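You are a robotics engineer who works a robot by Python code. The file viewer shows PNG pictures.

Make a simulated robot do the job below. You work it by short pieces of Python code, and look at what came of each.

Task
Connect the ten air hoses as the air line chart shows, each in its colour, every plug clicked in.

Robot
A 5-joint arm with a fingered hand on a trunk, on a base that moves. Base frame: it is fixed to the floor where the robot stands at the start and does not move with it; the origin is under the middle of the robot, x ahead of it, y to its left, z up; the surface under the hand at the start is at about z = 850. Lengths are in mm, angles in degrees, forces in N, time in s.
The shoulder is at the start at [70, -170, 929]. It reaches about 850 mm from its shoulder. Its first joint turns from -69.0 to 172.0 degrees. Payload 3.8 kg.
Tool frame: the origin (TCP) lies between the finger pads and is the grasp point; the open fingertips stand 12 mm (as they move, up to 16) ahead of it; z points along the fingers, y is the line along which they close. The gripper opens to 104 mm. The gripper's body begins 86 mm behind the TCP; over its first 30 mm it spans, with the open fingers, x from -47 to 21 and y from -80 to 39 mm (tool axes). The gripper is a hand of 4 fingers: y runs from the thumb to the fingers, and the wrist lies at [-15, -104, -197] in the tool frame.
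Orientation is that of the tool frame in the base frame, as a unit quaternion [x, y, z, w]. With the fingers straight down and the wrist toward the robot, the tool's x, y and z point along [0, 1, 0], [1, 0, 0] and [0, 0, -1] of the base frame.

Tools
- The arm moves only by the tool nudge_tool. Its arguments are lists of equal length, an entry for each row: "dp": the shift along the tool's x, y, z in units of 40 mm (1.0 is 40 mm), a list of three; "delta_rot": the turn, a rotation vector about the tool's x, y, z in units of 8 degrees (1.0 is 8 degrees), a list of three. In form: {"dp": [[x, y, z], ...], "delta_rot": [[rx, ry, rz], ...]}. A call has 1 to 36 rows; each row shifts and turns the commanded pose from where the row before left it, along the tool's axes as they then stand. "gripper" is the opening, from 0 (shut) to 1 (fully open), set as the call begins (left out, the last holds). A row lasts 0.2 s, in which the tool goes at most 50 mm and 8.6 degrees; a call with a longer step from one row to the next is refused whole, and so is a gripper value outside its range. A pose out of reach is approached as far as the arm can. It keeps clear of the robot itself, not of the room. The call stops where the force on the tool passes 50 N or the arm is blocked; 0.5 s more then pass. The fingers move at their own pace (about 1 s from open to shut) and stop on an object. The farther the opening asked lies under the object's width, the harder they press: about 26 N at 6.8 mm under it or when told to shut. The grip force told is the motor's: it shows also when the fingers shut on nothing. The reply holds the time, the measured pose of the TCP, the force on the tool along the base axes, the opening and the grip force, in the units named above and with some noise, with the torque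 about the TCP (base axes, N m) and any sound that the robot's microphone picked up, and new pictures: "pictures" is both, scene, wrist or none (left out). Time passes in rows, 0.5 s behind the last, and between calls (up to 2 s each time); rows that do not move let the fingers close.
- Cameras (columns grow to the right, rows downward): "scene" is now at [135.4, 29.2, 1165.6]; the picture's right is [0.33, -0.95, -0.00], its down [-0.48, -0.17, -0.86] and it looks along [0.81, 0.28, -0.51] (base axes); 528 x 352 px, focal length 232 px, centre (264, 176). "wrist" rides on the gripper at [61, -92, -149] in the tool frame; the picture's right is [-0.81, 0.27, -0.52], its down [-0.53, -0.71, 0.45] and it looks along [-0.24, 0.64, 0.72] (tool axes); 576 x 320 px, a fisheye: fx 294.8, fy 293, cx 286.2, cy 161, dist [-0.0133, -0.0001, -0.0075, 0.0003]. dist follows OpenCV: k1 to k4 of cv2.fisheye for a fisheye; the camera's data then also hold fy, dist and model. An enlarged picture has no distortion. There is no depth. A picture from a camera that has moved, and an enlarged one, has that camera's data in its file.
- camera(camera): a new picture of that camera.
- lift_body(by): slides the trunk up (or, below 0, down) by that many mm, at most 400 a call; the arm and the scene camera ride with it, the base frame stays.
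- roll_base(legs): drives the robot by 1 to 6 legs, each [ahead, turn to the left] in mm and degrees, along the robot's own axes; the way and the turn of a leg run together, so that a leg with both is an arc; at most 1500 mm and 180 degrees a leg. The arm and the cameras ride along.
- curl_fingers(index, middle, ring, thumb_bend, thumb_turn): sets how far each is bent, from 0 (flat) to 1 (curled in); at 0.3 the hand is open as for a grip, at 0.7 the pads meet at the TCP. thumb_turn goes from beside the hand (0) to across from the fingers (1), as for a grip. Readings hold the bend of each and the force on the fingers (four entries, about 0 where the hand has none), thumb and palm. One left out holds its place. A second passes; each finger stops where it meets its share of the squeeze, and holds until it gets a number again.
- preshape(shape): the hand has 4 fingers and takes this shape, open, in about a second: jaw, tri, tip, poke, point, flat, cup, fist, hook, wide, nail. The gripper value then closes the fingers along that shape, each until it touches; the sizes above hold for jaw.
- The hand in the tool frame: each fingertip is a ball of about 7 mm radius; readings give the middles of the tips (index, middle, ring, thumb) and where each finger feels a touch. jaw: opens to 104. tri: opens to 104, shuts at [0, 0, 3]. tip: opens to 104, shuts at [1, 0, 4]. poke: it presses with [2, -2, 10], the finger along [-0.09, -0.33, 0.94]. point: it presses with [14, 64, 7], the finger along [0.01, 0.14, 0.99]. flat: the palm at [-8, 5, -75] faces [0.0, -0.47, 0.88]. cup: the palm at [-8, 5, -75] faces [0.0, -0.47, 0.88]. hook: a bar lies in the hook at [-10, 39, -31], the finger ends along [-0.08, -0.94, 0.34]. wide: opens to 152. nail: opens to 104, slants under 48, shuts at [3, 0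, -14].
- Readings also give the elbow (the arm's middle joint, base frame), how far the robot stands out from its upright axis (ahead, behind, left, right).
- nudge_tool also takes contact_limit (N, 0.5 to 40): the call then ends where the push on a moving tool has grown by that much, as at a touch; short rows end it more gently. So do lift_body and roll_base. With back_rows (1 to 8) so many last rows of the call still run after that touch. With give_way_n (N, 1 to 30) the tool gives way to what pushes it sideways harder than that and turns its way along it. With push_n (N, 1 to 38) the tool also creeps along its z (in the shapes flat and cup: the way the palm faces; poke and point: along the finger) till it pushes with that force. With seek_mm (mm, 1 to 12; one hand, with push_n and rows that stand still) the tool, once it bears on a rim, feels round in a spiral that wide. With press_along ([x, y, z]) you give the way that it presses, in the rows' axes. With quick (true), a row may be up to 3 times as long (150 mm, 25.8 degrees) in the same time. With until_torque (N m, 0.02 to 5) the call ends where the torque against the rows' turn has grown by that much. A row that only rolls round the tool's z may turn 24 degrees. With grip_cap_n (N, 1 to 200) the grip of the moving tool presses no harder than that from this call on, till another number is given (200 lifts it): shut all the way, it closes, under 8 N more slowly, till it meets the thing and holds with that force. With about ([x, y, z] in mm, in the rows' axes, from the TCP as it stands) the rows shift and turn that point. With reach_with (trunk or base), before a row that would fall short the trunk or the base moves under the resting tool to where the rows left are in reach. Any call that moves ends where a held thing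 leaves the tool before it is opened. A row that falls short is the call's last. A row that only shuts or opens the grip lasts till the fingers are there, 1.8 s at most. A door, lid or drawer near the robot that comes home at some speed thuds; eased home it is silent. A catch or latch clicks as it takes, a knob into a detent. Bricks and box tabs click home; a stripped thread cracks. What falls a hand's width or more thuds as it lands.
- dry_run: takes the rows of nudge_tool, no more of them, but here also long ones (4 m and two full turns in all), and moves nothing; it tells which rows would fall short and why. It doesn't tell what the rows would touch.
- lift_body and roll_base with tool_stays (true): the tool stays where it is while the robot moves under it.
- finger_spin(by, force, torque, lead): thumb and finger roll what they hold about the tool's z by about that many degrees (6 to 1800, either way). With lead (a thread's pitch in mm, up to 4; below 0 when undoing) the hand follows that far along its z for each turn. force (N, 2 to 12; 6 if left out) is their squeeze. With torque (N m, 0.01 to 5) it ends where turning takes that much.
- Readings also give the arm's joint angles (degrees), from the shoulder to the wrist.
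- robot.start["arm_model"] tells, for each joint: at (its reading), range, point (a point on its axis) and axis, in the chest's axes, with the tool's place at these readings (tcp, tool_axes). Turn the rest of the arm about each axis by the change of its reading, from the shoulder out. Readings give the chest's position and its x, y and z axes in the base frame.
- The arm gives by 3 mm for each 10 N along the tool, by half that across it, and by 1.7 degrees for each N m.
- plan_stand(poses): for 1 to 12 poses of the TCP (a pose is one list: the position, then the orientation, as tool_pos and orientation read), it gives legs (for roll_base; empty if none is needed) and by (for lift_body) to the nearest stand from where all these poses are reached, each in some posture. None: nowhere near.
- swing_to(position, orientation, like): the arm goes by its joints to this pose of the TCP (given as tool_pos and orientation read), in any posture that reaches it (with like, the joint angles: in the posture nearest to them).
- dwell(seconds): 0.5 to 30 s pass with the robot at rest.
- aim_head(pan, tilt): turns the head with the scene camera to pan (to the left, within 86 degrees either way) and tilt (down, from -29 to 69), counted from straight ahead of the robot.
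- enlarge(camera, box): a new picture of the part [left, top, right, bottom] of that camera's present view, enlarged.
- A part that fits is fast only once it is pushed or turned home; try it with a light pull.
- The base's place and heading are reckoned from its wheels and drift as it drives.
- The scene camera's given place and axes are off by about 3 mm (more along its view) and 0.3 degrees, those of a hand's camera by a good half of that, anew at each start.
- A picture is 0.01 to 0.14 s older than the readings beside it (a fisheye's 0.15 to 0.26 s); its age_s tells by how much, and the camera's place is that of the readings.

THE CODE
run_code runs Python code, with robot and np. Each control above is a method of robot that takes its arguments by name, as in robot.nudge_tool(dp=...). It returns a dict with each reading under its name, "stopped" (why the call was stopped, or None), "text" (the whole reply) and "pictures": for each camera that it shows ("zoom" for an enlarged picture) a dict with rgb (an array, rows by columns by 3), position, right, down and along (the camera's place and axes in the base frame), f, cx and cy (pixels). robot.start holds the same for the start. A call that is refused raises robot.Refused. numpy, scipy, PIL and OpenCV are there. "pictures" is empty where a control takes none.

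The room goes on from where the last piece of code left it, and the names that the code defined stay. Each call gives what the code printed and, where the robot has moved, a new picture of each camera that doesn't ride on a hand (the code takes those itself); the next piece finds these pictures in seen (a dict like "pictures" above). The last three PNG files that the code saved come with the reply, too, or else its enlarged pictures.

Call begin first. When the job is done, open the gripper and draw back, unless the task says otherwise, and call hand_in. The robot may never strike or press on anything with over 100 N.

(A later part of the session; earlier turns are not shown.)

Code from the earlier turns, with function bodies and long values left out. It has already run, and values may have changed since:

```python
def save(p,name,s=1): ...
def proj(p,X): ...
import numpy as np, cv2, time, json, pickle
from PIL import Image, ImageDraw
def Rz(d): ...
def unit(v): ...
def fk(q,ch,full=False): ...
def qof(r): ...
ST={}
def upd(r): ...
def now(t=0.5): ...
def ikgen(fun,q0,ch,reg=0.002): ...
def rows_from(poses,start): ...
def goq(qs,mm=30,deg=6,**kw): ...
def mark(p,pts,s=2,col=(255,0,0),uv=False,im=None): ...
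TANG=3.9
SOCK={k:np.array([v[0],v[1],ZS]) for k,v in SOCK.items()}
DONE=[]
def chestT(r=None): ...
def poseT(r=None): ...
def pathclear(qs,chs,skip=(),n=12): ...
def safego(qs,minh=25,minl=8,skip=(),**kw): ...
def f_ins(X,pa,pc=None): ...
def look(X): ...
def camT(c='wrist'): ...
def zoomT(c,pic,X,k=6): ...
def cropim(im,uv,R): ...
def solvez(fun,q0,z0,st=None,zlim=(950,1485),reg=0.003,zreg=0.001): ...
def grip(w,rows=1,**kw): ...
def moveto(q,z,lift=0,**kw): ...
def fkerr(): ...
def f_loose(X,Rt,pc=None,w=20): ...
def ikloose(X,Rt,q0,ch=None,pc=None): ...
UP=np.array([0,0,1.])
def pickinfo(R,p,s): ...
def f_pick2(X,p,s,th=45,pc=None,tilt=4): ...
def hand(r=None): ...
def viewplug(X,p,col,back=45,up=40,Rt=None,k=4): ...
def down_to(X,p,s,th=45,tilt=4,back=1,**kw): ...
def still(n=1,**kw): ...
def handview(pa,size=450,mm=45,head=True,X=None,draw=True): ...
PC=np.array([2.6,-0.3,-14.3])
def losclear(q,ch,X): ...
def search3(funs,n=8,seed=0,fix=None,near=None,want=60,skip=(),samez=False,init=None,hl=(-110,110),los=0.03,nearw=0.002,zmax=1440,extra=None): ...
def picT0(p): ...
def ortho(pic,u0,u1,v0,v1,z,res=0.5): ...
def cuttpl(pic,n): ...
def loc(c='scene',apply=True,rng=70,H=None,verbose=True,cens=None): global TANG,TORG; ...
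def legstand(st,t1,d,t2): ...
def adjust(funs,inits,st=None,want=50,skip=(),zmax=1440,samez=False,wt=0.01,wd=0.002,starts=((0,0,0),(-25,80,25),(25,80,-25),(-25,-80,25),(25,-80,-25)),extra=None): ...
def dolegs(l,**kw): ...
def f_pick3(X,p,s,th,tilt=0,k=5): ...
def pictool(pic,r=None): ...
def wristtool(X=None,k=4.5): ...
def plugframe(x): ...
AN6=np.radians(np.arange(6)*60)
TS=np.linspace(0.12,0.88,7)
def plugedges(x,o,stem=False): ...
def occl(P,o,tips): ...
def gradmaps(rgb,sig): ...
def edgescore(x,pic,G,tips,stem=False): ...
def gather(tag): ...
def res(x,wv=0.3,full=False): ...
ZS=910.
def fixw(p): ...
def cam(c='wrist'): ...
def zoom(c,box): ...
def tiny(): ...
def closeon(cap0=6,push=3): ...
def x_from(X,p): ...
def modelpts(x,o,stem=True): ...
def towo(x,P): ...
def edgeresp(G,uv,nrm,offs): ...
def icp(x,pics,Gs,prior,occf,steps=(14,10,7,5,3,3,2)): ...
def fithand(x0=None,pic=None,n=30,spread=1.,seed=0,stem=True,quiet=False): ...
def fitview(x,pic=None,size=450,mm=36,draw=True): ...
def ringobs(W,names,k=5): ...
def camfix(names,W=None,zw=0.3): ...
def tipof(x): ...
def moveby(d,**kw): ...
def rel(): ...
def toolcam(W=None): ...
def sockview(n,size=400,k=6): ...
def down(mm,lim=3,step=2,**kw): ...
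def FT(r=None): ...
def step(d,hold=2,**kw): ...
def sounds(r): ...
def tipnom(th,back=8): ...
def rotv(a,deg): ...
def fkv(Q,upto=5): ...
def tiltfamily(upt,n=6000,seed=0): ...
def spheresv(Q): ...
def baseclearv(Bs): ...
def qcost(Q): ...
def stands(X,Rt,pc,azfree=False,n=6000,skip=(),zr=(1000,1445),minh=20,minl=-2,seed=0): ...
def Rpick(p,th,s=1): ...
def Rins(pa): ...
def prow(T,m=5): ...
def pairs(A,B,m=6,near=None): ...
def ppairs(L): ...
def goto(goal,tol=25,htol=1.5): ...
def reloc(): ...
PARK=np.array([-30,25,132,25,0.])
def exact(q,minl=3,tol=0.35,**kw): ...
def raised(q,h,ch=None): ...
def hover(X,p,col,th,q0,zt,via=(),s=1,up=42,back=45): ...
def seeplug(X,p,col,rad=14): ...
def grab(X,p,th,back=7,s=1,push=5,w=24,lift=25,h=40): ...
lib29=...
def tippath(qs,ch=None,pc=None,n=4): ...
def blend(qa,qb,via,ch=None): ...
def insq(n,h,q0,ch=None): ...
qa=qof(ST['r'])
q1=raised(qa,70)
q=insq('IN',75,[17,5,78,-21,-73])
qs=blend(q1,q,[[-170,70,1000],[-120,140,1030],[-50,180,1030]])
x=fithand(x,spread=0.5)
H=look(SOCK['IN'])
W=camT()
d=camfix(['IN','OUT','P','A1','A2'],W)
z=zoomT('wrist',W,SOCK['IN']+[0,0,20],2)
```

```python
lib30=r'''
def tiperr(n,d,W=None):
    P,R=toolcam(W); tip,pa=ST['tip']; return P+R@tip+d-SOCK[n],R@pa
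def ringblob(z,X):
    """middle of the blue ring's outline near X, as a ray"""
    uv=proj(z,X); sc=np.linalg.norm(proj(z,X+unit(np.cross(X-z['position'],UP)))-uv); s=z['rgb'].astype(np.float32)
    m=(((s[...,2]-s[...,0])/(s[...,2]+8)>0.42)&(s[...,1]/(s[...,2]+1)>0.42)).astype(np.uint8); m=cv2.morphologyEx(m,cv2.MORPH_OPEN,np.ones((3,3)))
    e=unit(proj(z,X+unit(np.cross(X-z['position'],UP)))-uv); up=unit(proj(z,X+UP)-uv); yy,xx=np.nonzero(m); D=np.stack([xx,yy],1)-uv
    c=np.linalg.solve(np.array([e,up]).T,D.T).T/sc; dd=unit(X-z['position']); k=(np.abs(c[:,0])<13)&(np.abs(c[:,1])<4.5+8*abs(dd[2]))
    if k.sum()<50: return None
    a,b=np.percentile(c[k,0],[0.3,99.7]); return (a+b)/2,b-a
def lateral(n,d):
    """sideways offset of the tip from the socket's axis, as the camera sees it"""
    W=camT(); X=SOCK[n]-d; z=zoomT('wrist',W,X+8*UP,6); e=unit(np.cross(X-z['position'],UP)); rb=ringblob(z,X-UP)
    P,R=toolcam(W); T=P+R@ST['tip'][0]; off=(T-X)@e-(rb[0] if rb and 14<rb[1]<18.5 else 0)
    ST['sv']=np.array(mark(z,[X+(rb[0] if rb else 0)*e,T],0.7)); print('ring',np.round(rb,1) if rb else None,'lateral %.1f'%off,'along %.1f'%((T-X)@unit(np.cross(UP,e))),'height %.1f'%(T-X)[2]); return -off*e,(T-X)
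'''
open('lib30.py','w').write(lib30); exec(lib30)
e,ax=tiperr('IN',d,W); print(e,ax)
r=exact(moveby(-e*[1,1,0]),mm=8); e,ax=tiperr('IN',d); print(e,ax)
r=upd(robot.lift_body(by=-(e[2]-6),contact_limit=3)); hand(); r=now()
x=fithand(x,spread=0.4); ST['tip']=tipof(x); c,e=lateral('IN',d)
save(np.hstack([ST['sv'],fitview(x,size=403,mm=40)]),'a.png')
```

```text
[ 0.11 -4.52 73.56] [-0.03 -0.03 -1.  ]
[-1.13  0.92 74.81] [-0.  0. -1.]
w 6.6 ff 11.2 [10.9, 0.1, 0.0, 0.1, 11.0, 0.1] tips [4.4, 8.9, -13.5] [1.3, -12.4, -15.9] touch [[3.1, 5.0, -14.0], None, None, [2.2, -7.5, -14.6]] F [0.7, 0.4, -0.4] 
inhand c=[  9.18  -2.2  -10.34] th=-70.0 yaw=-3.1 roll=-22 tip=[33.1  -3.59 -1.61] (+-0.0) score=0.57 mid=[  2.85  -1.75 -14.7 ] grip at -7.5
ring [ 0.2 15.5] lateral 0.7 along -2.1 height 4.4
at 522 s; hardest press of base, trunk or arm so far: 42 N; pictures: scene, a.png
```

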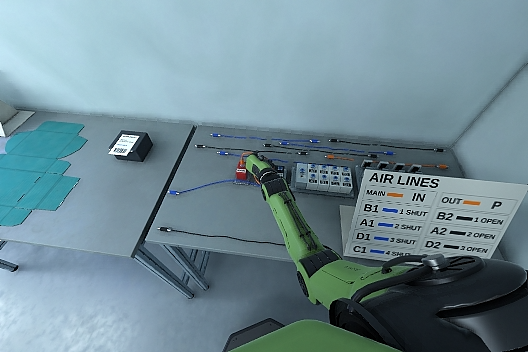

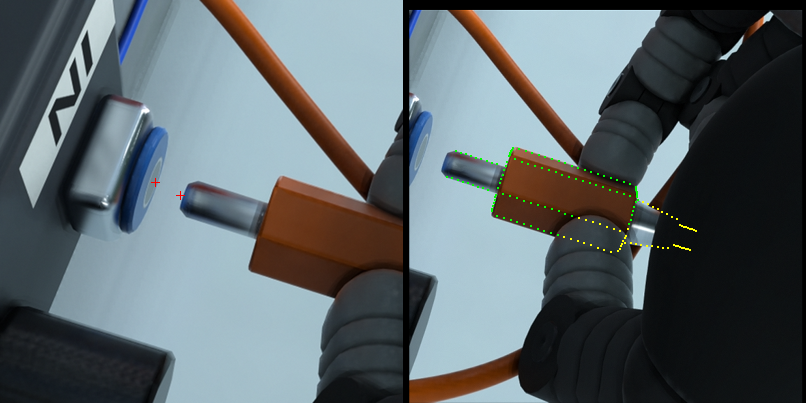

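```python
lib31=r'''
def sounds(r): return [l for l in r['text'].split('\n') if l.startswith('heard')]
def FT(r=None):
    r=r or ST['r']; return Rz(-TANG)@np.array(r.get('mean force',r['force']))
def step(d,hold=2,**kw):
    """shift by d along the table axes, on a pose that the five joints can take"""
    ch=chestT(); q0=qof(ST['r']); P,R=fk(q0,ch); tip,pa=ST['tip']; ax=R@pa; X=P+R@tip+np.array(d,float)
    q,e=ikgen(lambda P2,R2: np.r_[P2+R2@tip-X,200*(R2@pa-ax)],q0,ch); dp,dr=rows_from([fk(q,ch)],(P,R))
    return upd(robot.nudge_tool(dp=dp+[[0,0,0]]*hold,delta_rot=dr+[[0,0,0]]*hold,**kw))
def press(fmax=13,n=16,dz=2,z0=None,relief=0.3,quiet=False,maxdown=22):
    z0=poseT()[0][2] if z0 is None else z0; F=np.zeros(3); log=[]; snap=False
    for i in range(n):
        lat=F[:2]*relief if np.hypot(*F[:2])>0.7 else np.zeros(2)
        r=step([lat[0],lat[1],-dz],2); F=FT(); dn=z0-poseT()[0][2]; log.append(f'{dn:.1f}:{F[2]:.1f}({F[0]:.0f},{F[1]:.0f})')
        if sounds(r): log.append(str(sounds(r))); snap=snap or any('snap' in s or 'click' in s for s in sounds(r))
        if r['stopped']: log.append(r['stopped'])
        if snap or F[2]>fmax or r['stopped'] or dn>maxdown: break
    print(' '.join(log)); return snap
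def unload():
    for i in range(4):
        F=FT()
        if abs(F[2])<1.5 and np.hypot(*F[:2])<1.5: break
        r=step([0.3*F[0],0.3*F[1],0.8*F[2]],3)
        if sounds(r): print(sounds(r))
    print('unloaded',FT())
def sockview(n,size=400,k=5):
    W=camT(); z=zoomT('wrist',W,SOCK[n]+[0,0,14],k); ST['zs']=z; return cv2.resize(z['rgb'],(size,size),interpolation=cv2.INTER_AREA)
'''
open('lib31.py','w').write(lib31); exec(lib31)
vd=unit((SOCK['IN']-camT()['position'])*[1,1,0]); r=step(c+1.2*vd,3); c,e=lateral('IN',d); z0=poseT()[0][2]-e[2]
snap=press(fmax=7,z0=z0); a=sockview('IN'); hand(); save(a,'a.png')
```

```text
ring [-0.8 15.5] lateral -0.4 along 0.3 height 6.6
-4.7:-0.3(0,0) -3.4:0.0(-1,0) -0.7:0.1(-1,-0) -0.4:2.7(0,1) 0.8:5.3(1,1) 0.4:7.0(1,1)
w 5.7 ff 25.8 [24.0, 0.0, 0.1, 0.1, 23.4, 0.1] tips [4.4, 8.9, -13.5] [-0.2, -11.9, -16.2] touch [[3.2, 4.4, -13.3], None, None, [2.0, -8.5, -14.1]] F [0.48, 0.9, 7.05]
at 528 s; hardest press of base, trunk or arm so far: 42 N; pictures: scene, a.png
```

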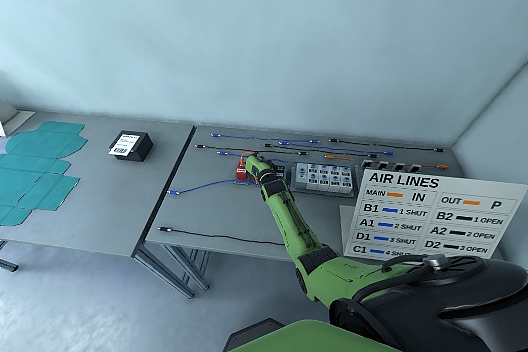

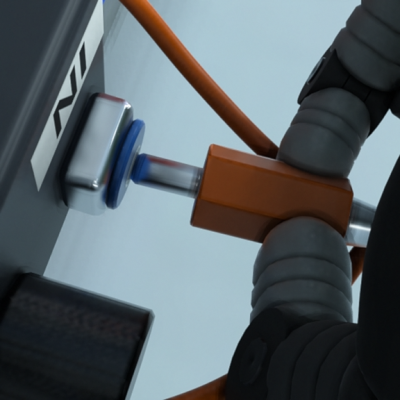

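```python
W=camT(); z=zoomT('wrist',W,SOCK['IN']-d+[0,0,3],12); print(z['f'],z['rgb'].shape); x2=fithand(x,spread=0.6); P,R=toolcam(W); print(P+R@tipof(x2)[0]+d-SOCK['IN'],R@tipof(x2)[1],vd)
save(np.hstack([z['rgb'],fitview(x2,size=576,mm=40)]),'a.png')
```

```text
2148.7 (576, 576, 3)
inhand c=[ 7.   -2.15 -9.58] th=-69.9 yaw=-4.0 roll=-6 tip=[30.89 -3.92 -0.85] (+-0.1) score=0.49 mid=[  2.1   -1.5  -14.85] grip at -6.4
[ 1.56 -0.39 -0.7 ] [-0.   -0.01 -1.  ] [ 0.95  0.31 -0.  ]
at 528 s; hardest press of base, trunk or arm so far: 42 N; pictures: a.png
```

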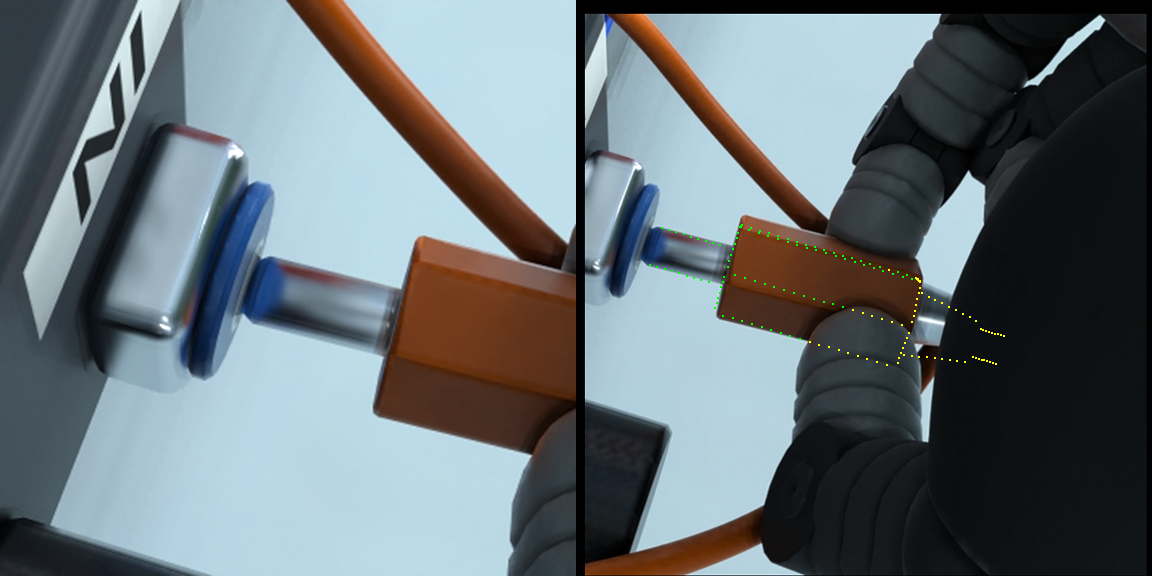

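```python
unload(); r=step([0,0,4],2); r=step(-2.5*vd,3); x=fithand(x,spread=0.5); ST['tip']=tipof(x); c,e=lateral('IN',d); r=step(c,2); z0=poseT()[0][2]-e[2]
snap=press(fmax=6,z0=z0); a=sockview('IN'); hand(); save(a,'a.png')
```

```text
unloaded [-0.09  0.81  0.12]
inhand c=[  9.02  -2.76 -10.4 ] th=-68.3 yaw=-4.8 roll=-26 tip=[32.63 -4.9  -1.  ] (+-0.3) score=0.53 mid=[  3.3   -2.05 -13.7 ] grip at -6.6
ring [-0.2 15.3] lateral 0.5 along -1.3 height 2.3
0.8:0.1(-0,1) 1.6:0.3(-0,0) 3.3:1.6(1,1) 5.0:2.9(0,0) 6.3:4.1(2,0) 7.8:4.4(1,0) 8.2:6.9(0,0)
w 5.3 ff 26.2 [24.8, 0.1, 0.0, 0.1, 24.6, 0.0] tips [2.9, 8.8, -14.5] [0.2, -11.1, -15.1] touch [[3.3, 4.9, -12.7], None, None, [1.1, -7.7, -14.5]] F [0.47, 0.22, 6.88]
at 536 s; hardest press of base, trunk or arm so far: 42 N; pictures: scene, a.png
```

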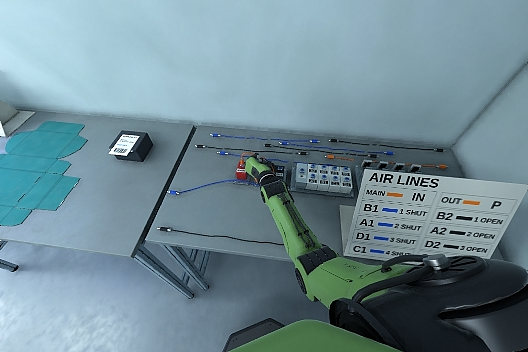

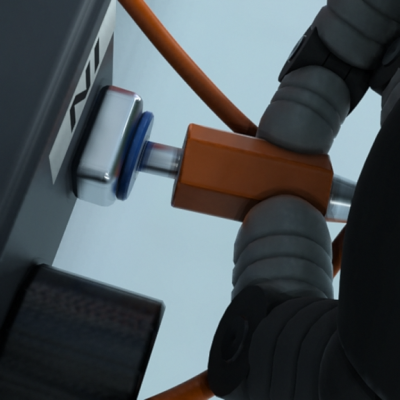

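```python
lib32=r'''
def conepush(n,d,depth=6,w=24,h=None):
    """let go of the half-set plug, pinch its cone and push it home"""
    unload(); grip(w,3,grip_cap_n=200); P,R=toolcam(); ST['tip']=(PC+[0,-1,0],ST['tip'][1])
    e=P+R@ST['tip'][0]+d-(SOCK[n]+[0,0,12.3-depth+26+6.5]); print('to cone',-e.round(1))
    step([0,0,-e[2]],1); step(-e*[1,1,0],2); grip(0,5); hand()
    return press(fmax=20,dz=3,n=12,maxdown=14)
def finish(n,d,snap,depth=6):
    if not snap: snap=conepush(n,d,depth)
    if snap:
        r=step([0,0,-2],2); f=FT()[2]; unload(); r=step([0,0,4.5],3); print('pushed %.1f pulled %.1f'%(f,FT()[2]),sounds(r)); ST['fin']=sockview(n,360); unload()
    else: ST['fin']=sockview(n,360)
    return snap
'''
open('lib32.py','w').write(lib32); exec(lib32)
snap=press(fmax=14,z0=z0); a=sockview('IN',360); hand()
snap=finish('IN',d,snap,7); save(np.hstack([a,ST['fin']]),'a.png')
```

```text
7.2:8.2(-0,-0) 7.6:10.2(1,1) 9.3:13.3(-1,0) 9.7:14.8(-1,0)
w 5.7 ff 26.4 [24.3, 0.0, 0.0, 0.1, 25.9, 0.1] tips [2.9, 8.8, -14.5] [-0.8, -12.4, -15.4] touch [[2.7, 4.8, -13.9], None, None, [-0.6, -8.0, -14.7]] F [-1.42, 0.37, 14.78] 
unloaded [1.29 0.18 0.94]
to cone [ 3.7 -2.4 11.6]
w 0.1 ff 25.7 [0.0, 0.0, 0.0, 0.1, 0.0, 0.1] tips [3.3, 1.5, -14.0] [2.0, -5.9, -15.8] touch None F [0.67, -0.13, 1.73] 
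1.4:6.8(2,-2) 1.4:9.9(2,-1) 3.3:13.1(3,-1) 10.0:6.3(2,-1) 10.1:8.3(1,-1) 10.3:12.4(1,-1) 11.9:17.3(0,-1) 12.0:20.8(0,-2)
at 552 s; hardest press of base, trunk or arm so far: 42 N; pictures: scene, a.png
```

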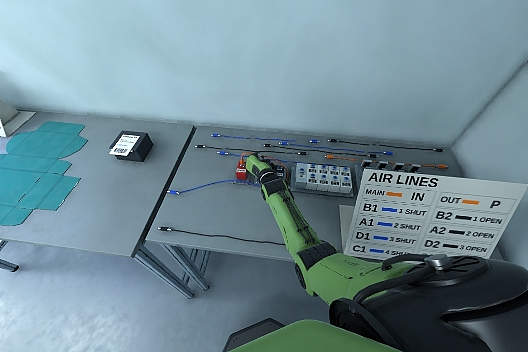

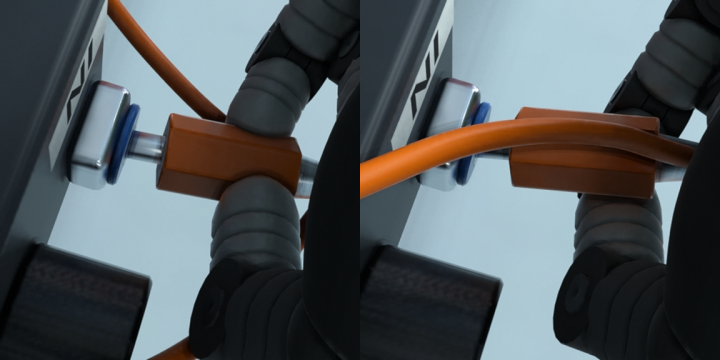

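```python
hand(); unload(); hand(); r=grip(26,4); hand(); r=step([0,0,14],3); hand()
a=sockview('IN',500,4); H=look(SOCK['IN']); z=zoomT('scene',H,[0,200,930],6); save(np.hstack([a,cv2.resize(z['rgb'],(750,500))]),'a.png'); P,R=toolcam(); print(P+R@PC+d-SOCK['IN'])
```

```text
w 0.1 ff 26.2 [0.1, 18.9, 0.1, 0.0, 0.0, 0.0] tips [4.4, 2.2, -13.3] [1.9, -6.1, -14.7] touch [None, [-2.4, 2.0, -36.6], None, None] F [0.46, -2.07, 20.8] 
unloaded [0.93 0.06 0.97]
w 0.1 ff 24.1 [0.0, 0.5, 0.0, 0.0, 0.0, 0.1] tips [4.7, 2.5, -12.7] [1.9, -6.1, -14.7] touch [None, [-3.7, 4.3, -36.2], None, None] F [0.92, 0.12, 0.97] 
w 25.6 ff 0.0 [0.0, 4.8, 0.0, 0.1, 0.0, 0.0] tips [1.2, 20.9, -12.9] [2.7, -21.6, -14.1] touch [None, [-3.7, 6.8, -25.1], None, None] F [-0.26, -0.9, 3.08] 
w 26.2 ff 0.0 [0.0, 0.0, 0.0, 0.0, 0.1, 0.1] tips [1.9, 20.0, -12.5] [2.7, -21.6, -14.1] touch None F [-0.05, 0.38, -0.23] 
[ 4.66 -1.91 43.81]
at 558 s; hardest press of base, trunk or arm so far: 42 N; pictures: scene, a.png
```

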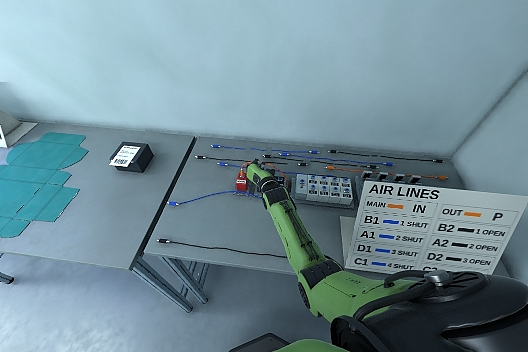

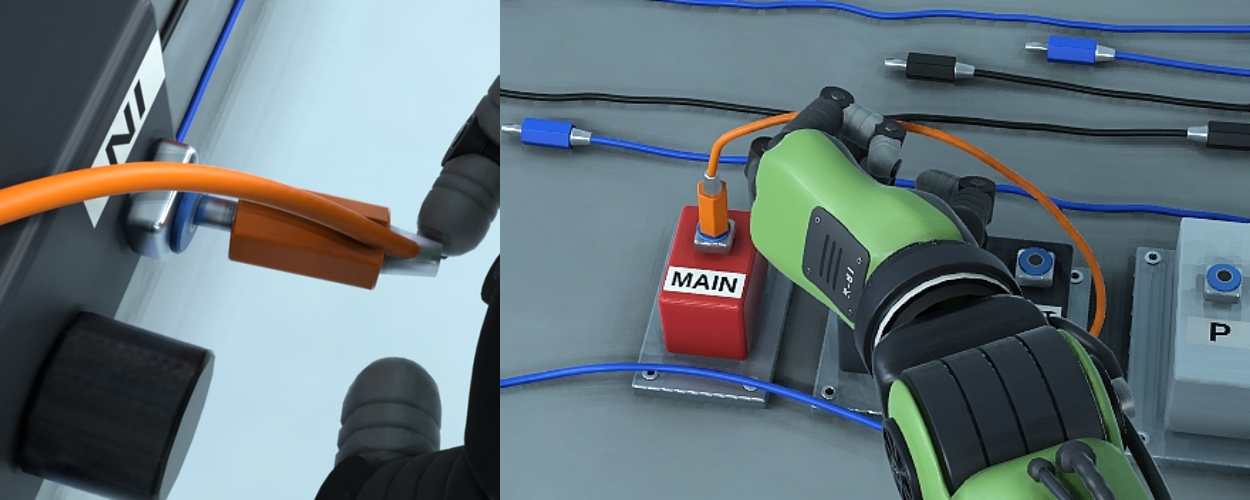

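```python
lib33=r'''
DIM=dict(HR=7.0,HL=13.0,SR=2.65,TL=24.9,CR0=4.6,CR1=2.9)
def modelpts(x,o,stem=True):
    """edge points in the plug's frame (t,a,b): point, tangent, weight, kind (1 colour outline, 0 plain edge)"""
    HR,HL,SR,TL,CR0,CR1=[DIM[k] for k in ('HR','HL','SR','TL','CR0','CR1')]
    X,p,a,b=plugframe(x); M=np.array([p,a,b]); oo=M@(o-X)
    rad=np.stack([np.zeros(6),np.cos(AN6),np.sin(AN6)],1); V=HR*rad; nrm=rad+np.roll(rad,-1,0); nrm/=np.linalg.norm(nrm,axis=1)[:,None]
    vis=(nrm@oo)>HR*.866; rear=oo[0]<-HL; front=oo[0]>HL; ex=np.array([1.,0,0]); P=[];D=[];Wt=[];K=[]
    def seg(A,B,w,k,T=TS): P.append(A+np.outer(T,B-A)); D.append(np.tile(unit(B-A),(len(T),1))); Wt.append(np.full(len(T),w)); K.append(np.full(len(T),k))
    for i in range(6):
        j=(i+1)%6
        if vis[i]!=vis[i-1]: seg(V[i]-HL*ex,V[i]+HL*ex,1.,1,np.linspace(.05,.95,18))
        elif vis[i] and min(nrm[i]@unit(oo),nrm[i-1]@unit(oo))>0.3: seg(V[i]-HL*ex,V[i]+HL*ex,.5,0,np.linspace(.05,.95,14))
        for sg,face in ((-1,rear),(1,front)):
            if face!=vis[i]: seg(V[i]+sg*HL*ex,V[j]+sg*HL*ex,1.,1)
            elif face and sg*unit(oo-sg*HL*ex)[0]>0.12: seg(V[i]+sg*HL*ex,V[j]+sg*HL*ex,.5,0)
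    wp=oo*[0,1,1]; e1=unit(wp); e2=np.cross(ex,e1)
    def cone(t0,r0,t1,r1,wt):
        k=(r1-r0)/(t1-t0); c=np.clip((r0+k*(oo[0]-t0))/np.linalg.norm(wp),-.95,.95); s=np.sqrt(1-c*c)
        for sg in (1,-1): d=c*e1+sg*s*e2; seg(t0*ex+r0*d,t1*ex+r1*d,wt,0,np.linspace(.1,.95,10))
    cone(-HL,CR0,-HL-10,CR1,.6)
    if stem:
        cone(HL+1,SR,TL-1.3,SR,.9); sg=-1 if oo[0]>TL else 1; an=np.radians(np.linspace(-50,50,5))
        P.append(TL*ex+(SR-1)*(sg*np.outer(np.cos(an),e1)+np.outer(np.sin(an),e2))); D.append(np.tile(e2,(5,1))); Wt.append(np.full(5,.7)); K.append(np.zeros(5))
    P=np.vstack(P);D=np.vstack(D);Wt=np.concatenate(Wt);K=np.concatenate(K)
    d=oo-P; s=np.linspace(1.0,30,20)[None,:,None]; Q=P[:,None]+s*(d/np.linalg.norm(d,axis=1)[:,None])[:,None]
    inhex=(np.abs(Q[...,0])<HL-.3)&((Q@nrm.T).max(2)<HR*.866-0.35); rr=np.hypot(Q[...,1],Q[...,2])
    incone=(Q[...,0]<-HL)&(Q[...,0]>-HL-10)&(rr<CR0+(CR1-CR0)*(-HL-Q[...,0])/10+0.2*(K[:,None]>0)-0.3*(K[:,None]==0)); instem=(Q[...,0]>HL)&(Q[...,0]<TL)&(rr<SR+0.2*(K[:,None]>0)-0.3*(K[:,None]==0))
    k=~(inhex|incone|instem).any(1); return P[k],D[k],Wt[k],K[k]
def colourmap(rgb,col):
    im=cv2.GaussianBlur(rgb.astype(np.float32),(0,0),0.8); r,g,b=im[...,0],im[...,1],im[...,2]
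    if col=='o': c=(r-b)/(0.5*(r+b)+25); return np.clip((c+0.2)/0.55,0,1)
    if col=='b': c=(b-0.35*r-0.65*g)/(0.5*(g+b)+25); return np.clip((c-0.08)/0.35,0,1)
    return np.clip((np.log(170)-np.log(im.mean(2)+12))/1.1,0,1)
def prep(pic,col): return gradmaps(pic['rgb'],1.1),colourmap(pic['rgb'],col)
def measure(x,pic,G,occf,Rg,stem=True):
    o=pic['position']; P,D,Wt,K=modelpts(x,o,stem); Pw=towo(x,P); k=~occf(Pw,o); P,D,Wt,K,Pw=P[k],D[k],Wt[k],K[k],Pw[k]
    if len(P)<10: return None
    uv=proj(pic,Pw); t=proj(pic,towo(x,P+0.3*D))-uv; t/=np.linalg.norm(t,axis=1)[:,None]+1e-9; nrm=t[:,::-1]*[1,-1]
    nrm*=np.sign(((uv-proj(pic,x[:3]))*nrm).sum(1))[:,None]
    px=pic['f']/((Pw.mean(0)-o)@pic['along']); Rp=max(2,Rg*px/6); offs=np.linspace(-Rp,Rp,33); E=edgeresp(G[0],uv,nrm,offs); E=E/(E+0.1)
    def smp(sh): Q=(uv[:,None]+(offs+sh)[None,:,None]*nrm[:,None]).astype(np.float32); return cv2.remap(G[1],Q[...,0],Q[...,1],cv2.INTER_LINEAR)
    C=np.maximum(smp(-0.2*px)-smp(0.2*px),0); C=C/(C+0.25)
    E=np.where(K[:,None]>0,C*(0.6+0.7*E),E); Es=E*np.exp(-0.5*(offs/(0.9*Rp))**2); j=np.clip(Es.argmax(1),1,31); i=np.arange(len(j))
    w_=np.maximum(E-0.8*E[i,j][:,None],0)*(np.abs(offs[None]-offs[j][:,None])<0.35*px); d=(w_*offs).sum(1)/(w_.sum(1)+1e-9); st=Es[i,j]
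    return P,uv,nrm,d,np.sqrt(Wt*st/(1+(d/(0.45*Rp))**2))/(px*0.2),(Wt*st*np.exp(-0.5*(d/(0.25*px))**2)).sum(),Wt.sum()
def icp(x,pics,Gs,prior,occf,steps=(14,10,7,5,4,3,3),stem=True):
    x=np.array(x,float); hstep=np.array([.05,.05,.05,.2,.2,.2])
    for Rg in steps:
        J=[];e=[];sc=0;tw=0
        for pic,G in zip(pics,Gs):
            m=measure(x,pic,G,occf,Rg,stem)
            if m is None: continue
            P,uv,nrm,d,w,s_,t_=m; sc+=s_; tw+=t_
            J.append(np.stack([((proj(pic,towo(x+hstep*np.eye(6)[i],P))-uv)*nrm).sum(1)/hstep[i] for i in range(6)],1)*w[:,None]); e.append(d*w)
        if not J: return x,-1
        r0=prior(x); Jp=np.stack([(prior(x+hstep*np.eye(6)[i])-r0)/hstep[i] for i in range(6)],1)
        x=x+np.linalg.lstsq(np.vstack(J+[Jp,np.diag(0.02/hstep)]),np.concatenate(e+[-r0,np.zeros(6)]),rcond=None)[0]
    return x,sc/(tw+20)-0.002*(prior(x)**2).sum()
def multifit(x0,pic,col,prior,occf,sd,n=24,seed=0,stem=True):
    G=prep(pic,col); rng=np.random.default_rng(seed); C=x0+rng.normal(size=(n,6))*sd; C[:,5]=np.linspace(-30,30,n); C[0]=x0
    L=sorted([icp(y,[pic],[G],prior,occf,stem=stem) for y in C],key=lambda a:-a[1])[:4]
    L=sorted([icp(y,[pic],[G],prior,occf,(5,4,3,3,3,3,3,3),stem) for y,f in L],key=lambda a:-a[1]); x,f=L[0]; x[5]=(x[5]+30)%60-30
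    return x,f,np.linalg.norm(np.std([tipof(l[0])[0] for l in L[:3]],0))
def tipof(x):
    c,p,_,_=plugframe(x); return c+DIM['TL']*p,p
def fithand(x0,col=None,pic=None,n=24,spread=.6,seed=0,stem=True):
    col=col or ST['col']; x0=np.array(x0,float); pic=pic or wristtool(x0[:3]+3*plugframe(x0)[1],5.5); ST['zt']=pic; tips=ST['r']['fingertips']; mid=(np.array(tips[0])+np.array(tips[3]))/2
    def prior(x):
        X,p,a,b=plugframe(x); c=X+p*((mid-X)@p)-mid
        return np.array([c[1]/0.6,x[4]/3.0,c[0]/2.5,c[2]/2.5])
    x,f,sp=multifit(x0,pic,col,prior,lambda P,o: occl(P,o,tips),np.array([1.8,0.5,1.8,9,1.5,0])*spread,n,seed,stem)
    X,p,a,b=plugframe(x); ST['fs']=f; ST['gp']=X+p*((mid-X)@p)
    print(f'inhand th={x[3]:.1f} yaw={x[4]:.1f} roll={x[5]:.0f} tip={tipof(x)[0].round(1)} (+-{sp:.1f}) score={f:.2f} axis-mid={(ST["gp"]-mid).round(1)} grip at {(mid-X)@p:.1f}')
    return x
def fitstand(n,d,col=None,depth=6,seed=0):
    """pose (tool frame) of a plug that stands in socket n; returns x, and hex middle and axis in the table frame"""
    col=col or ST['col']; P,R=toolcam(); s=R.T@(SOCK[n]-d-2*UP-P); dn=R.T@-UP; c=s-dn*(DIM['TL']-depth+2)
    x0=np.r_[c,np.degrees(np.arctan2(-dn[0],dn[2])),np.degrees(np.arcsin(dn[1])),0]; pic=wristtool(c,5); ST['zt']=pic; tips=ST['r']['fingertips']
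    def prior(x):
        X,p,a,b=plugframe(x); return np.r_[np.cross(s-X,p)/1.0,(p-dn)/0.2]
    x,f,sp=multifit(x0,pic,col,prior,lambda Q,o: occl(Q,o,tips)|((Q-s)@dn>-2.5),np.array([1.5,1.5,1.5,5,5,0]),24,seed)
    X,p,a,b=plugframe(x); Xw=P+R@X+d; pw=R@p; dep=ZS-(Xw+DIM['TL']*pw)[2]
    print(f'standing {n}: depth {dep:.1f} lean {np.degrees(-pw[:2]).round(1)} hex at {(Xw-SOCK[n]).round(1)} score {f:.2f} +-{sp:.1f}'); return x,Xw,pw,dep
def fitview(x,pic=None,size=450,mm=36,draw=True):
    pic=pic or ST['zt']; X,p,a,b=plugframe(x); uv=proj(pic,X); sc=np.linalg.norm(proj(pic,X+pic['right'])-uv); s=size/(2*mm*sc); o=uv-mm*sc
    im=Image.fromarray(cv2.warpAffine(pic['rgb'],np.array([[s,0,-o[0]*s],[0,s,-o[1]*s]]),(size,size),flags=cv2.INTER_CUBIC)); d=ImageDraw.Draw(im)
    if draw:
        P=towo(x,modelpts(x,pic['position'])[0]); m=occl(P,pic['position'],ST['r']['fingertips'])
        for (u,v),k in zip((proj(pic,P)-o)*s,m): d.rectangle([u-.5,v-.5,u+.5,v+.5],fill=(255,255,0) if k else (0,255,0))
    return np.array(im)
'''
open('lib33.py','w').write(lib33); exec(lib33); ST['col']='o'
t0=time.time(); xs_,Xw,pw,dep=fitstand('IN',d); print(time.time()-t0); save(fitview(xs_,size=560,mm=30),'a.png')
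```

```text
standing IN: depth 3.8 lean [-1.5  6.2] hex at [-0.9  2.1 21. ] score 0.38 +-0.4
4.874704599380493
at 558 s; hardest press of base, trunk or arm so far: 42 N; pictures: a.png
```

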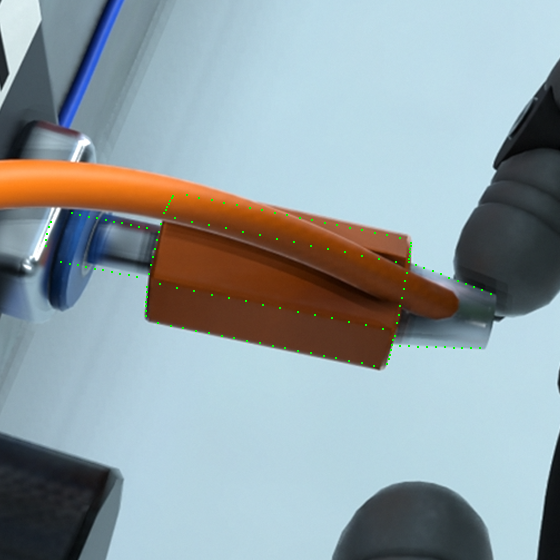

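```python
lib34=r'''
def pinchpos(d):
    P,R=toolcam(); t=ST['r']['fingertips']; return P+R@PCC+d
PCC=np.array([3.2,-1.6,-13.6])
def press(fmax=13,n=16,dz=2,z0=None,maxdown=22):
    z0=poseT()[0][2] if z0 is None else z0; log=[]; snap=False
    for i in range(n):
        r=step([0,0,-dz],2); F=FT(); dn=z0-poseT()[0][2]; log.append(f'{dn:.1f}:{F[2]:.1f}({F[0]:.0f},{F[1]:.0f})')
        if sounds(r): log.append(str(sounds(r))); snap=snap or any('snap' in s or 'click' in s for s in sounds(r))
        if r['stopped']: log.append(r['stopped'])
        if snap or F[2]>fmax or r['stopped'] or dn>maxdown: break
    print(' '.join(log)); return snap
def unload():
    for i in range(4):
        F=FT()
        if abs(F[2])<1.3: break
        r=step([0,0,0.85*F[2]],3)
        if sounds(r): print(sounds(r))
def togrip(n,d,Xw,pw,t=19.5):
    ST['tip']=(PCC,poseT()[1].T@-UP); e=Xw-t*pw-pinchpos(d)
    if e[2]>0: step([0,0,e[2]],1); step(e*[1,1,0],2)
    else: step(e*[1,1,0],1); step([0,0,e[2]],2)
    grip(0,5); hand()
def centre(n,d):
    e=(SOCK[n]-pinchpos(d))*[1,1,0]; print('centre by',e[:2].round(1)); step(e,2)
'''
open('lib34.py','w').write(lib34); exec(lib34)
togrip('IN',d,Xw,pw); a=sockview('IN',360); centre('IN',d); b=sockview('IN',360)
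if ST['r']['finger forces'][0]>4: snap=press(fmax=17,dz=3,n=10,maxdown=12)
save(np.hstack([a,b,sockview('IN',360)]),'a.png'); hand()
```

```text
w 0.0 ff 19.7 [10.4, 0.0, 0.0, 0.1, 7.8, 0.0] tips [5.5, 2.4, -15.3] [1.0, -9.5, -16.1] touch [[5.8, -1.9, -17.3], None, None, [4.1, -6.0, -17.1]] F [0.3, 0.06, 0.6] 
centre by [ 1.9 -4.5]
w 0.0 ff 26.0 [0.1, 0.0, 0.1, 0.1, 0.0, 0.1] tips [5.5, 2.4, -15.3] [1.1, -8.3, -16.3] touch None F [-0.09, 0.56, 2.88]
at 563 s; hardest press of base, trunk or arm so far: 42 N; pictures: scene, a.png
```

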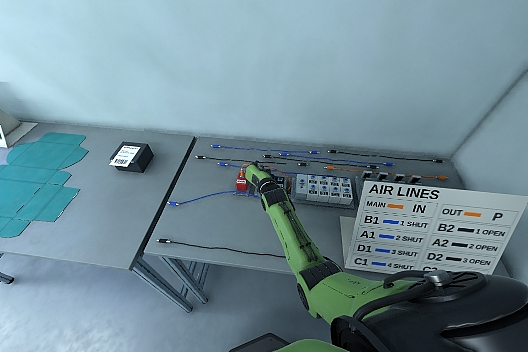

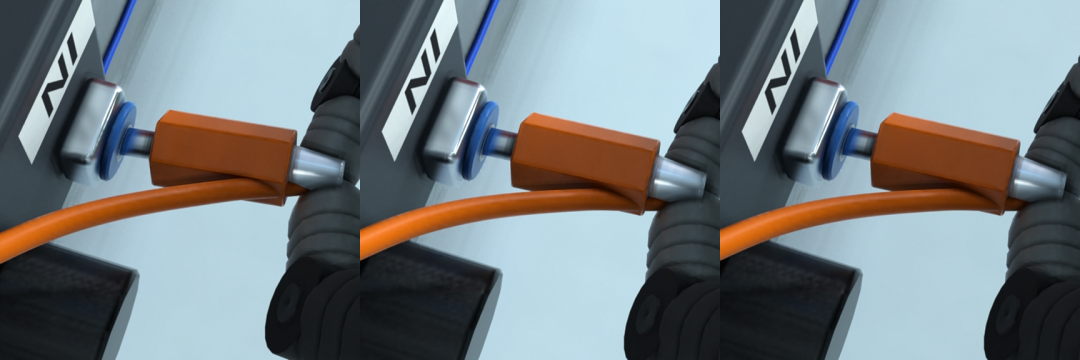

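```python
r=grip(26,4); r=step([0,0,8],3); r=now(); hand()
lib35=r'''
def fitstand(n,d,col=None,depth=6,seed=0,sl=5,N=24):
    col=col or ST['col']; P,R=toolcam(); s=R.T@(SOCK[n]-d-1*UP-P); dn=R.T@-UP; c=s-dn*(DIM['TL']-depth+1); pic=wristtool(c,5); ST['zt']=pic; tips=ST['r']['fingertips']
    def prior(x):
        X,p,a,b=plugframe(x); return np.r_[np.cross(s-X,p)/1.0,(p-dn)/0.4]
    occf=lambda Q,o: occl(Q,o,tips)|((Q-s)@dn>-1.5); G=prep(pic,col); rng=np.random.default_rng(seed); C=[]
    for i in range(N):
        p=unit(dn+np.radians(sl)*rng.normal(size=3)*(i>0)); C.append(np.r_[s-p*(DIM['TL']-depth+1+rng.normal()),np.degrees(np.arctan2(-p[0],p[2])),np.degrees(np.arcsin(p[1])),rng.uniform(-30,30)])
    L=sorted([icp(y,[pic],[G],prior,occf) for y in C],key=lambda a:-a[1])[:4]
    L=sorted([icp(y,[pic],[G],prior,occf,(5,4,3,3,3,3,3,3)) for y,f in L],key=lambda a:-a[1]); x,f=L[0]
    X,p,a,b=plugframe(x); Xw=P+R@X+d; pw=R@p; dep=ZS-(Xw+DIM['TL']*pw)[2]
    print(f'standing {n}: depth {dep:.1f} lean {np.degrees(-pw[:2]).round(1)} hex at {(Xw-SOCK[n]).round(1)} score {f:.2f} alts',[(np.degrees(-(R@plugframe(l[0])[1])[:2]).round().tolist(),round(l[1],2)) for l in L[1:3]]); return x,Xw,pw,dep
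'''
open('lib35.py','w').write(lib35); exec(lib35)
d2=camfix(['OUT','P'],zw=0.3)
xs_,Xw,pw,dep=fitstand('IN',d,depth=4,sl=10,N=50); save(fitview(xs_,size=560,mm=30),'a.png')
```

```text
w 26.7 ff 0.1 [0.1, 0.0, 0.1, 0.1, 0.1, 0.1] tips [2.6, 19.9, -13.2] [2.3, -20.6, -15.6] touch None F [-0.11, 0.3, 0.02] 
no rings
standing IN: depth 6.2 lean [-7.5  1.9] hex at [-2.8  1.2 18.5] score 0.39 alts [([-7.0, 3.0], np.float64(0.39)), ([-7.0, 2.0], np.float64(0.39))]
at 566 s; hardest press of base, trunk or arm so far: 42 N; pictures: scene, a.png
```

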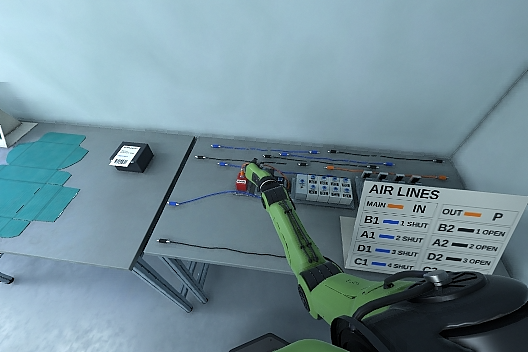

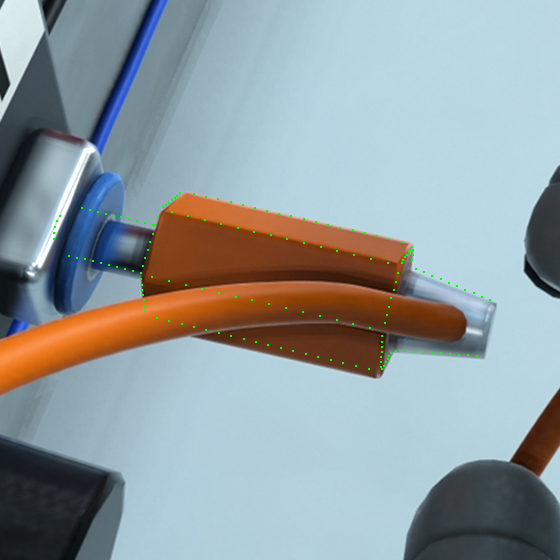

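```python
lib36=r'''
def lean(x):
    P,R=toolcam(); pw=R@plugframe(x)[1]; return -pw[:2]/abs(pw[2])
def upright(x,L=26,gain=0.9,it=2):
    for i in range(it):
        x=fithand(x,n=10,spread=0.4); l=lean(x); print('lean',np.degrees(l).round(1),'F',FT().round(1))
        if np.linalg.norm(l)<np.radians(1.5): break
        step(np.r_[-gain*L*l,0],2)
    return x
'''
open('lib36.py','w').write(lib36); exec(lib36)
PCC=np.array([3.2,-1.6,-14.0]); togrip('IN',d,Xw,pw,t=8)
x=x_from(Xw-d,pw); x[:3]=PCC+8*plugframe(x)[1]; x=fithand(x); x=upright(x); a=fitview(x,size=400,mm=30)
snap=press(fmax=15,dz=2.5,n=10,maxdown=12); x=fithand(x,n=10); print(np.degrees(lean(x)))
save(np.hstack([a,fitview(x,size=400,mm=30)]),'a.png'); hand()
```

```text
w 5.4 ff 25.8 [23.2, 0.0, 0.0, 0.0, 24.7, 0.0] tips [3.8, 7.3, -14.0] [1.7, -13.4, -14.8] touch [[4.3, 5.2, -13.4], None, None, [3.3, -8.1, -14.2]] F [0.46, -0.44, 0.25] 
inhand th=-61.2 yaw=-4.9 roll=-25 tip=[32.  -5.6 -0.7] (+-0.3) score=0.35 axis-mid=[ 1.   0.2 -1.8] grip at -7.5
inhand th=-61.4 yaw=-5.1 roll=-25 tip=[32.1 -5.8 -0.9] (+-0.3) score=0.35 axis-mid=[ 1.1  0.1 -1.9] grip at -7.4
lean [-7.5  3.9] F [ 0.4 -0.5  0.2]
inhand th=-63.1 yaw=-3.2 roll=-24 tip=[32.4 -4.3 -1.5] (+-0.3) score=0.37 axis-mid=[ 0.9  0.6 -1.7] grip at -7.4
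lean [-6.3  1.8] F [-0.9  0.5  0.6]
-1.0:3.6(-1,1) 1.2:4.6(-2,0) 1.7:8.2(-2,1) 2.9:9.7(-2,1) 3.3:11.9(-3,1) 2.7:14.2(-3,-0) 3.7:16.6(-2,1)
inhand th=-70.7 yaw=-8.0 roll=-23 tip=[31.  -5.5 -5.7] (+-1.8) score=0.27 axis-mid=[ 0.3  0.1 -0.8] grip at -5.7
[1.36 4.12]
w 5.5 ff 26.0 [25.2, 0.1, 0.0, 0.0, 27.1, 0.0] tips [4.4, 9.1, -14.1] [-0.1, -11.6, -15.8] touch [[2.8, 5.0, -13.7], None, None, [-0.6, -7.3, -16.4]] F [-2.34, 0.47, 16.55]
at 576 s; hardest press of base, trunk or arm so far: 42 N; pictures: scene, a.png
```

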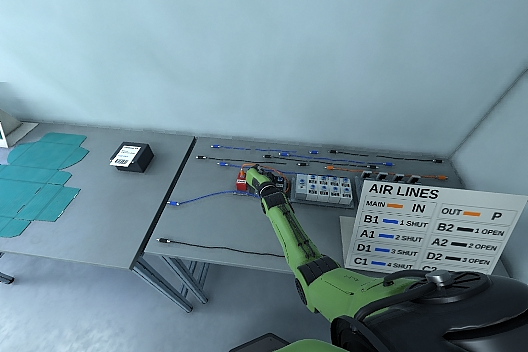

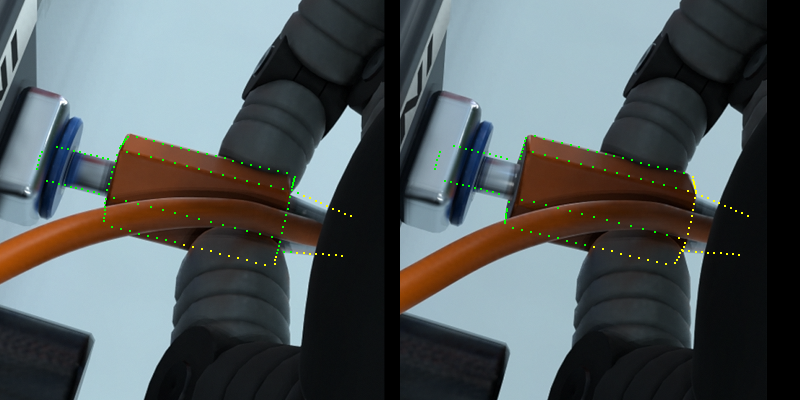

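```python
lib37=r'''
def path_rows(D):
    """rows that take the pinch through the offsets D (table axes), on poses that the five joints can take"""
    ch=chestT(); q0=qof(ST['r']); P,R=fk(q0,ch); tip,pa=ST['tip']; ax=R@pa; X0=P+R@tip
    def g(q): P2,R2=fk(q,ch); return np.r_[P2+R2@tip-X0,200*(R2@pa-ax)]
    J=np.stack([(g(q0+0.01*np.eye(5)[i])-g(q0))/0.01 for i in range(5)],1); Ji=np.linalg.pinv(J)
    return rows_from([fk(q0+Ji@np.r_[d,0,0,0],ch) for d in D],(P,R))
def wiggle(rmax=2.5,turns=3,dz=0,centre=(0,0)):
    n=11*turns; t=np.arange(1,n+1)/n; a=2*np.pi*turns*t
    D=np.c_[centre[0]*np.minimum(1,t*8)+rmax*t*np.cos(a),centre[1]*np.minimum(1,t*8)+rmax*t*np.sin(a),-dz*t]; D=np.vstack([D,[[centre[0],centre[1],-dz]]*3])
    z0=poseT()[0][2]; dp,dr=path_rows(D); r=upd(robot.nudge_tool(dp=dp,delta_rot=dr)); s=sounds(r)
    print('wiggle: sank %.1f'%(z0-poseT()[0][2]),'F',FT().round(1),s,r['stopped'] or ''); return any('snap' in k or 'click' in k for k in s)
'''
open('lib37.py','w').write(lib37); exec(lib37)
snap=wiggle(2.5,3,0,(-0.7,-0.7)); hand(); save(sockview('IN',400),'a.png')
```

```text
wiggle: sank 4.8 F [-4.4 -2.1 11.7] ['heard: snap'] 
w 6.5 ff 25.5 [24.6, 0.0, 0.1, 0.1, 27.6, 0.0] tips [4.0, 7.5, -13.4] [1.9, -12.9, -15.9] touch [[3.6, 5.3, -15.3], None, None, [2.5, -8.3, -15.1]] F [-4.25, -2.43, 11.74]
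at 583 s; hardest press of base, trunk or arm so far: 42 N; pictures: scene, a.png
```

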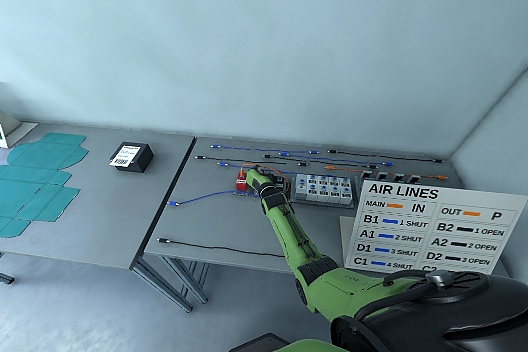

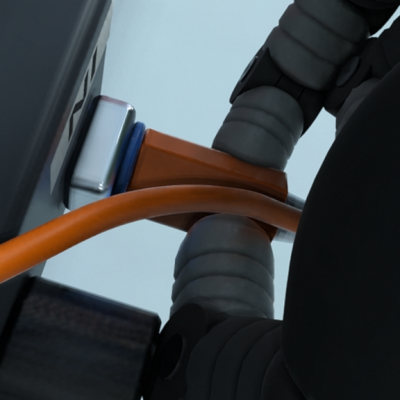

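```python
lib38=r'''
def release(n,w=26,back=35,up=60):
    F=FT(); step([0.4*F[0],0.4*F[1],0.9*F[2]],3); F=FT(); r=step([0,0,F[2]+5],3); f=FT()[2]; s=sounds(r); ST['fin']=sockview(n,330); r=step([0,0,f*0.8],2)
    print('pull %.1f N'%f,s); grip(w,3,grip_cap_n=200)
    if n not in DONE: DONE.append(n)
    P,R=poseT(); bk=-unit(R[:,2]*[1,1,0]); ST['tip']=(PC,R.T@-UP)
    r=goq([moveby(UP*18),moveby(bk*back*0.4+UP*35)],mm=10); print('clear of plug',FT().round(1),r['stopped'] or '')
'''
open('lib38.py','w').write(lib38); exec(lib38)
release('IN'); P,R=poseT(); bk=-unit(R[:,2]*[1,1,0]); r=safego([moveby(bk*40+UP*40)],mm=15,minl=0); print(FT()); a=sockview('IN',330,3)
r=safego([raised(qof(r),120),PARK],mm=35); H=look([-50,200,880]); z=zoomT('scene',H,[-30,200,880],3)
save(np.hstack([ST['fin'],a,cv2.resize(z['rgb'],(495,330))]),'a.png',1.3)
```

```text
pull -2.7 N []
clear of plug [-0.1  1.4 -0.2] 
[-0.07  0.51 -0.6 ]
at 596 s; hardest press of base, trunk or arm so far: 42 N; pictures: scene, a.png
```

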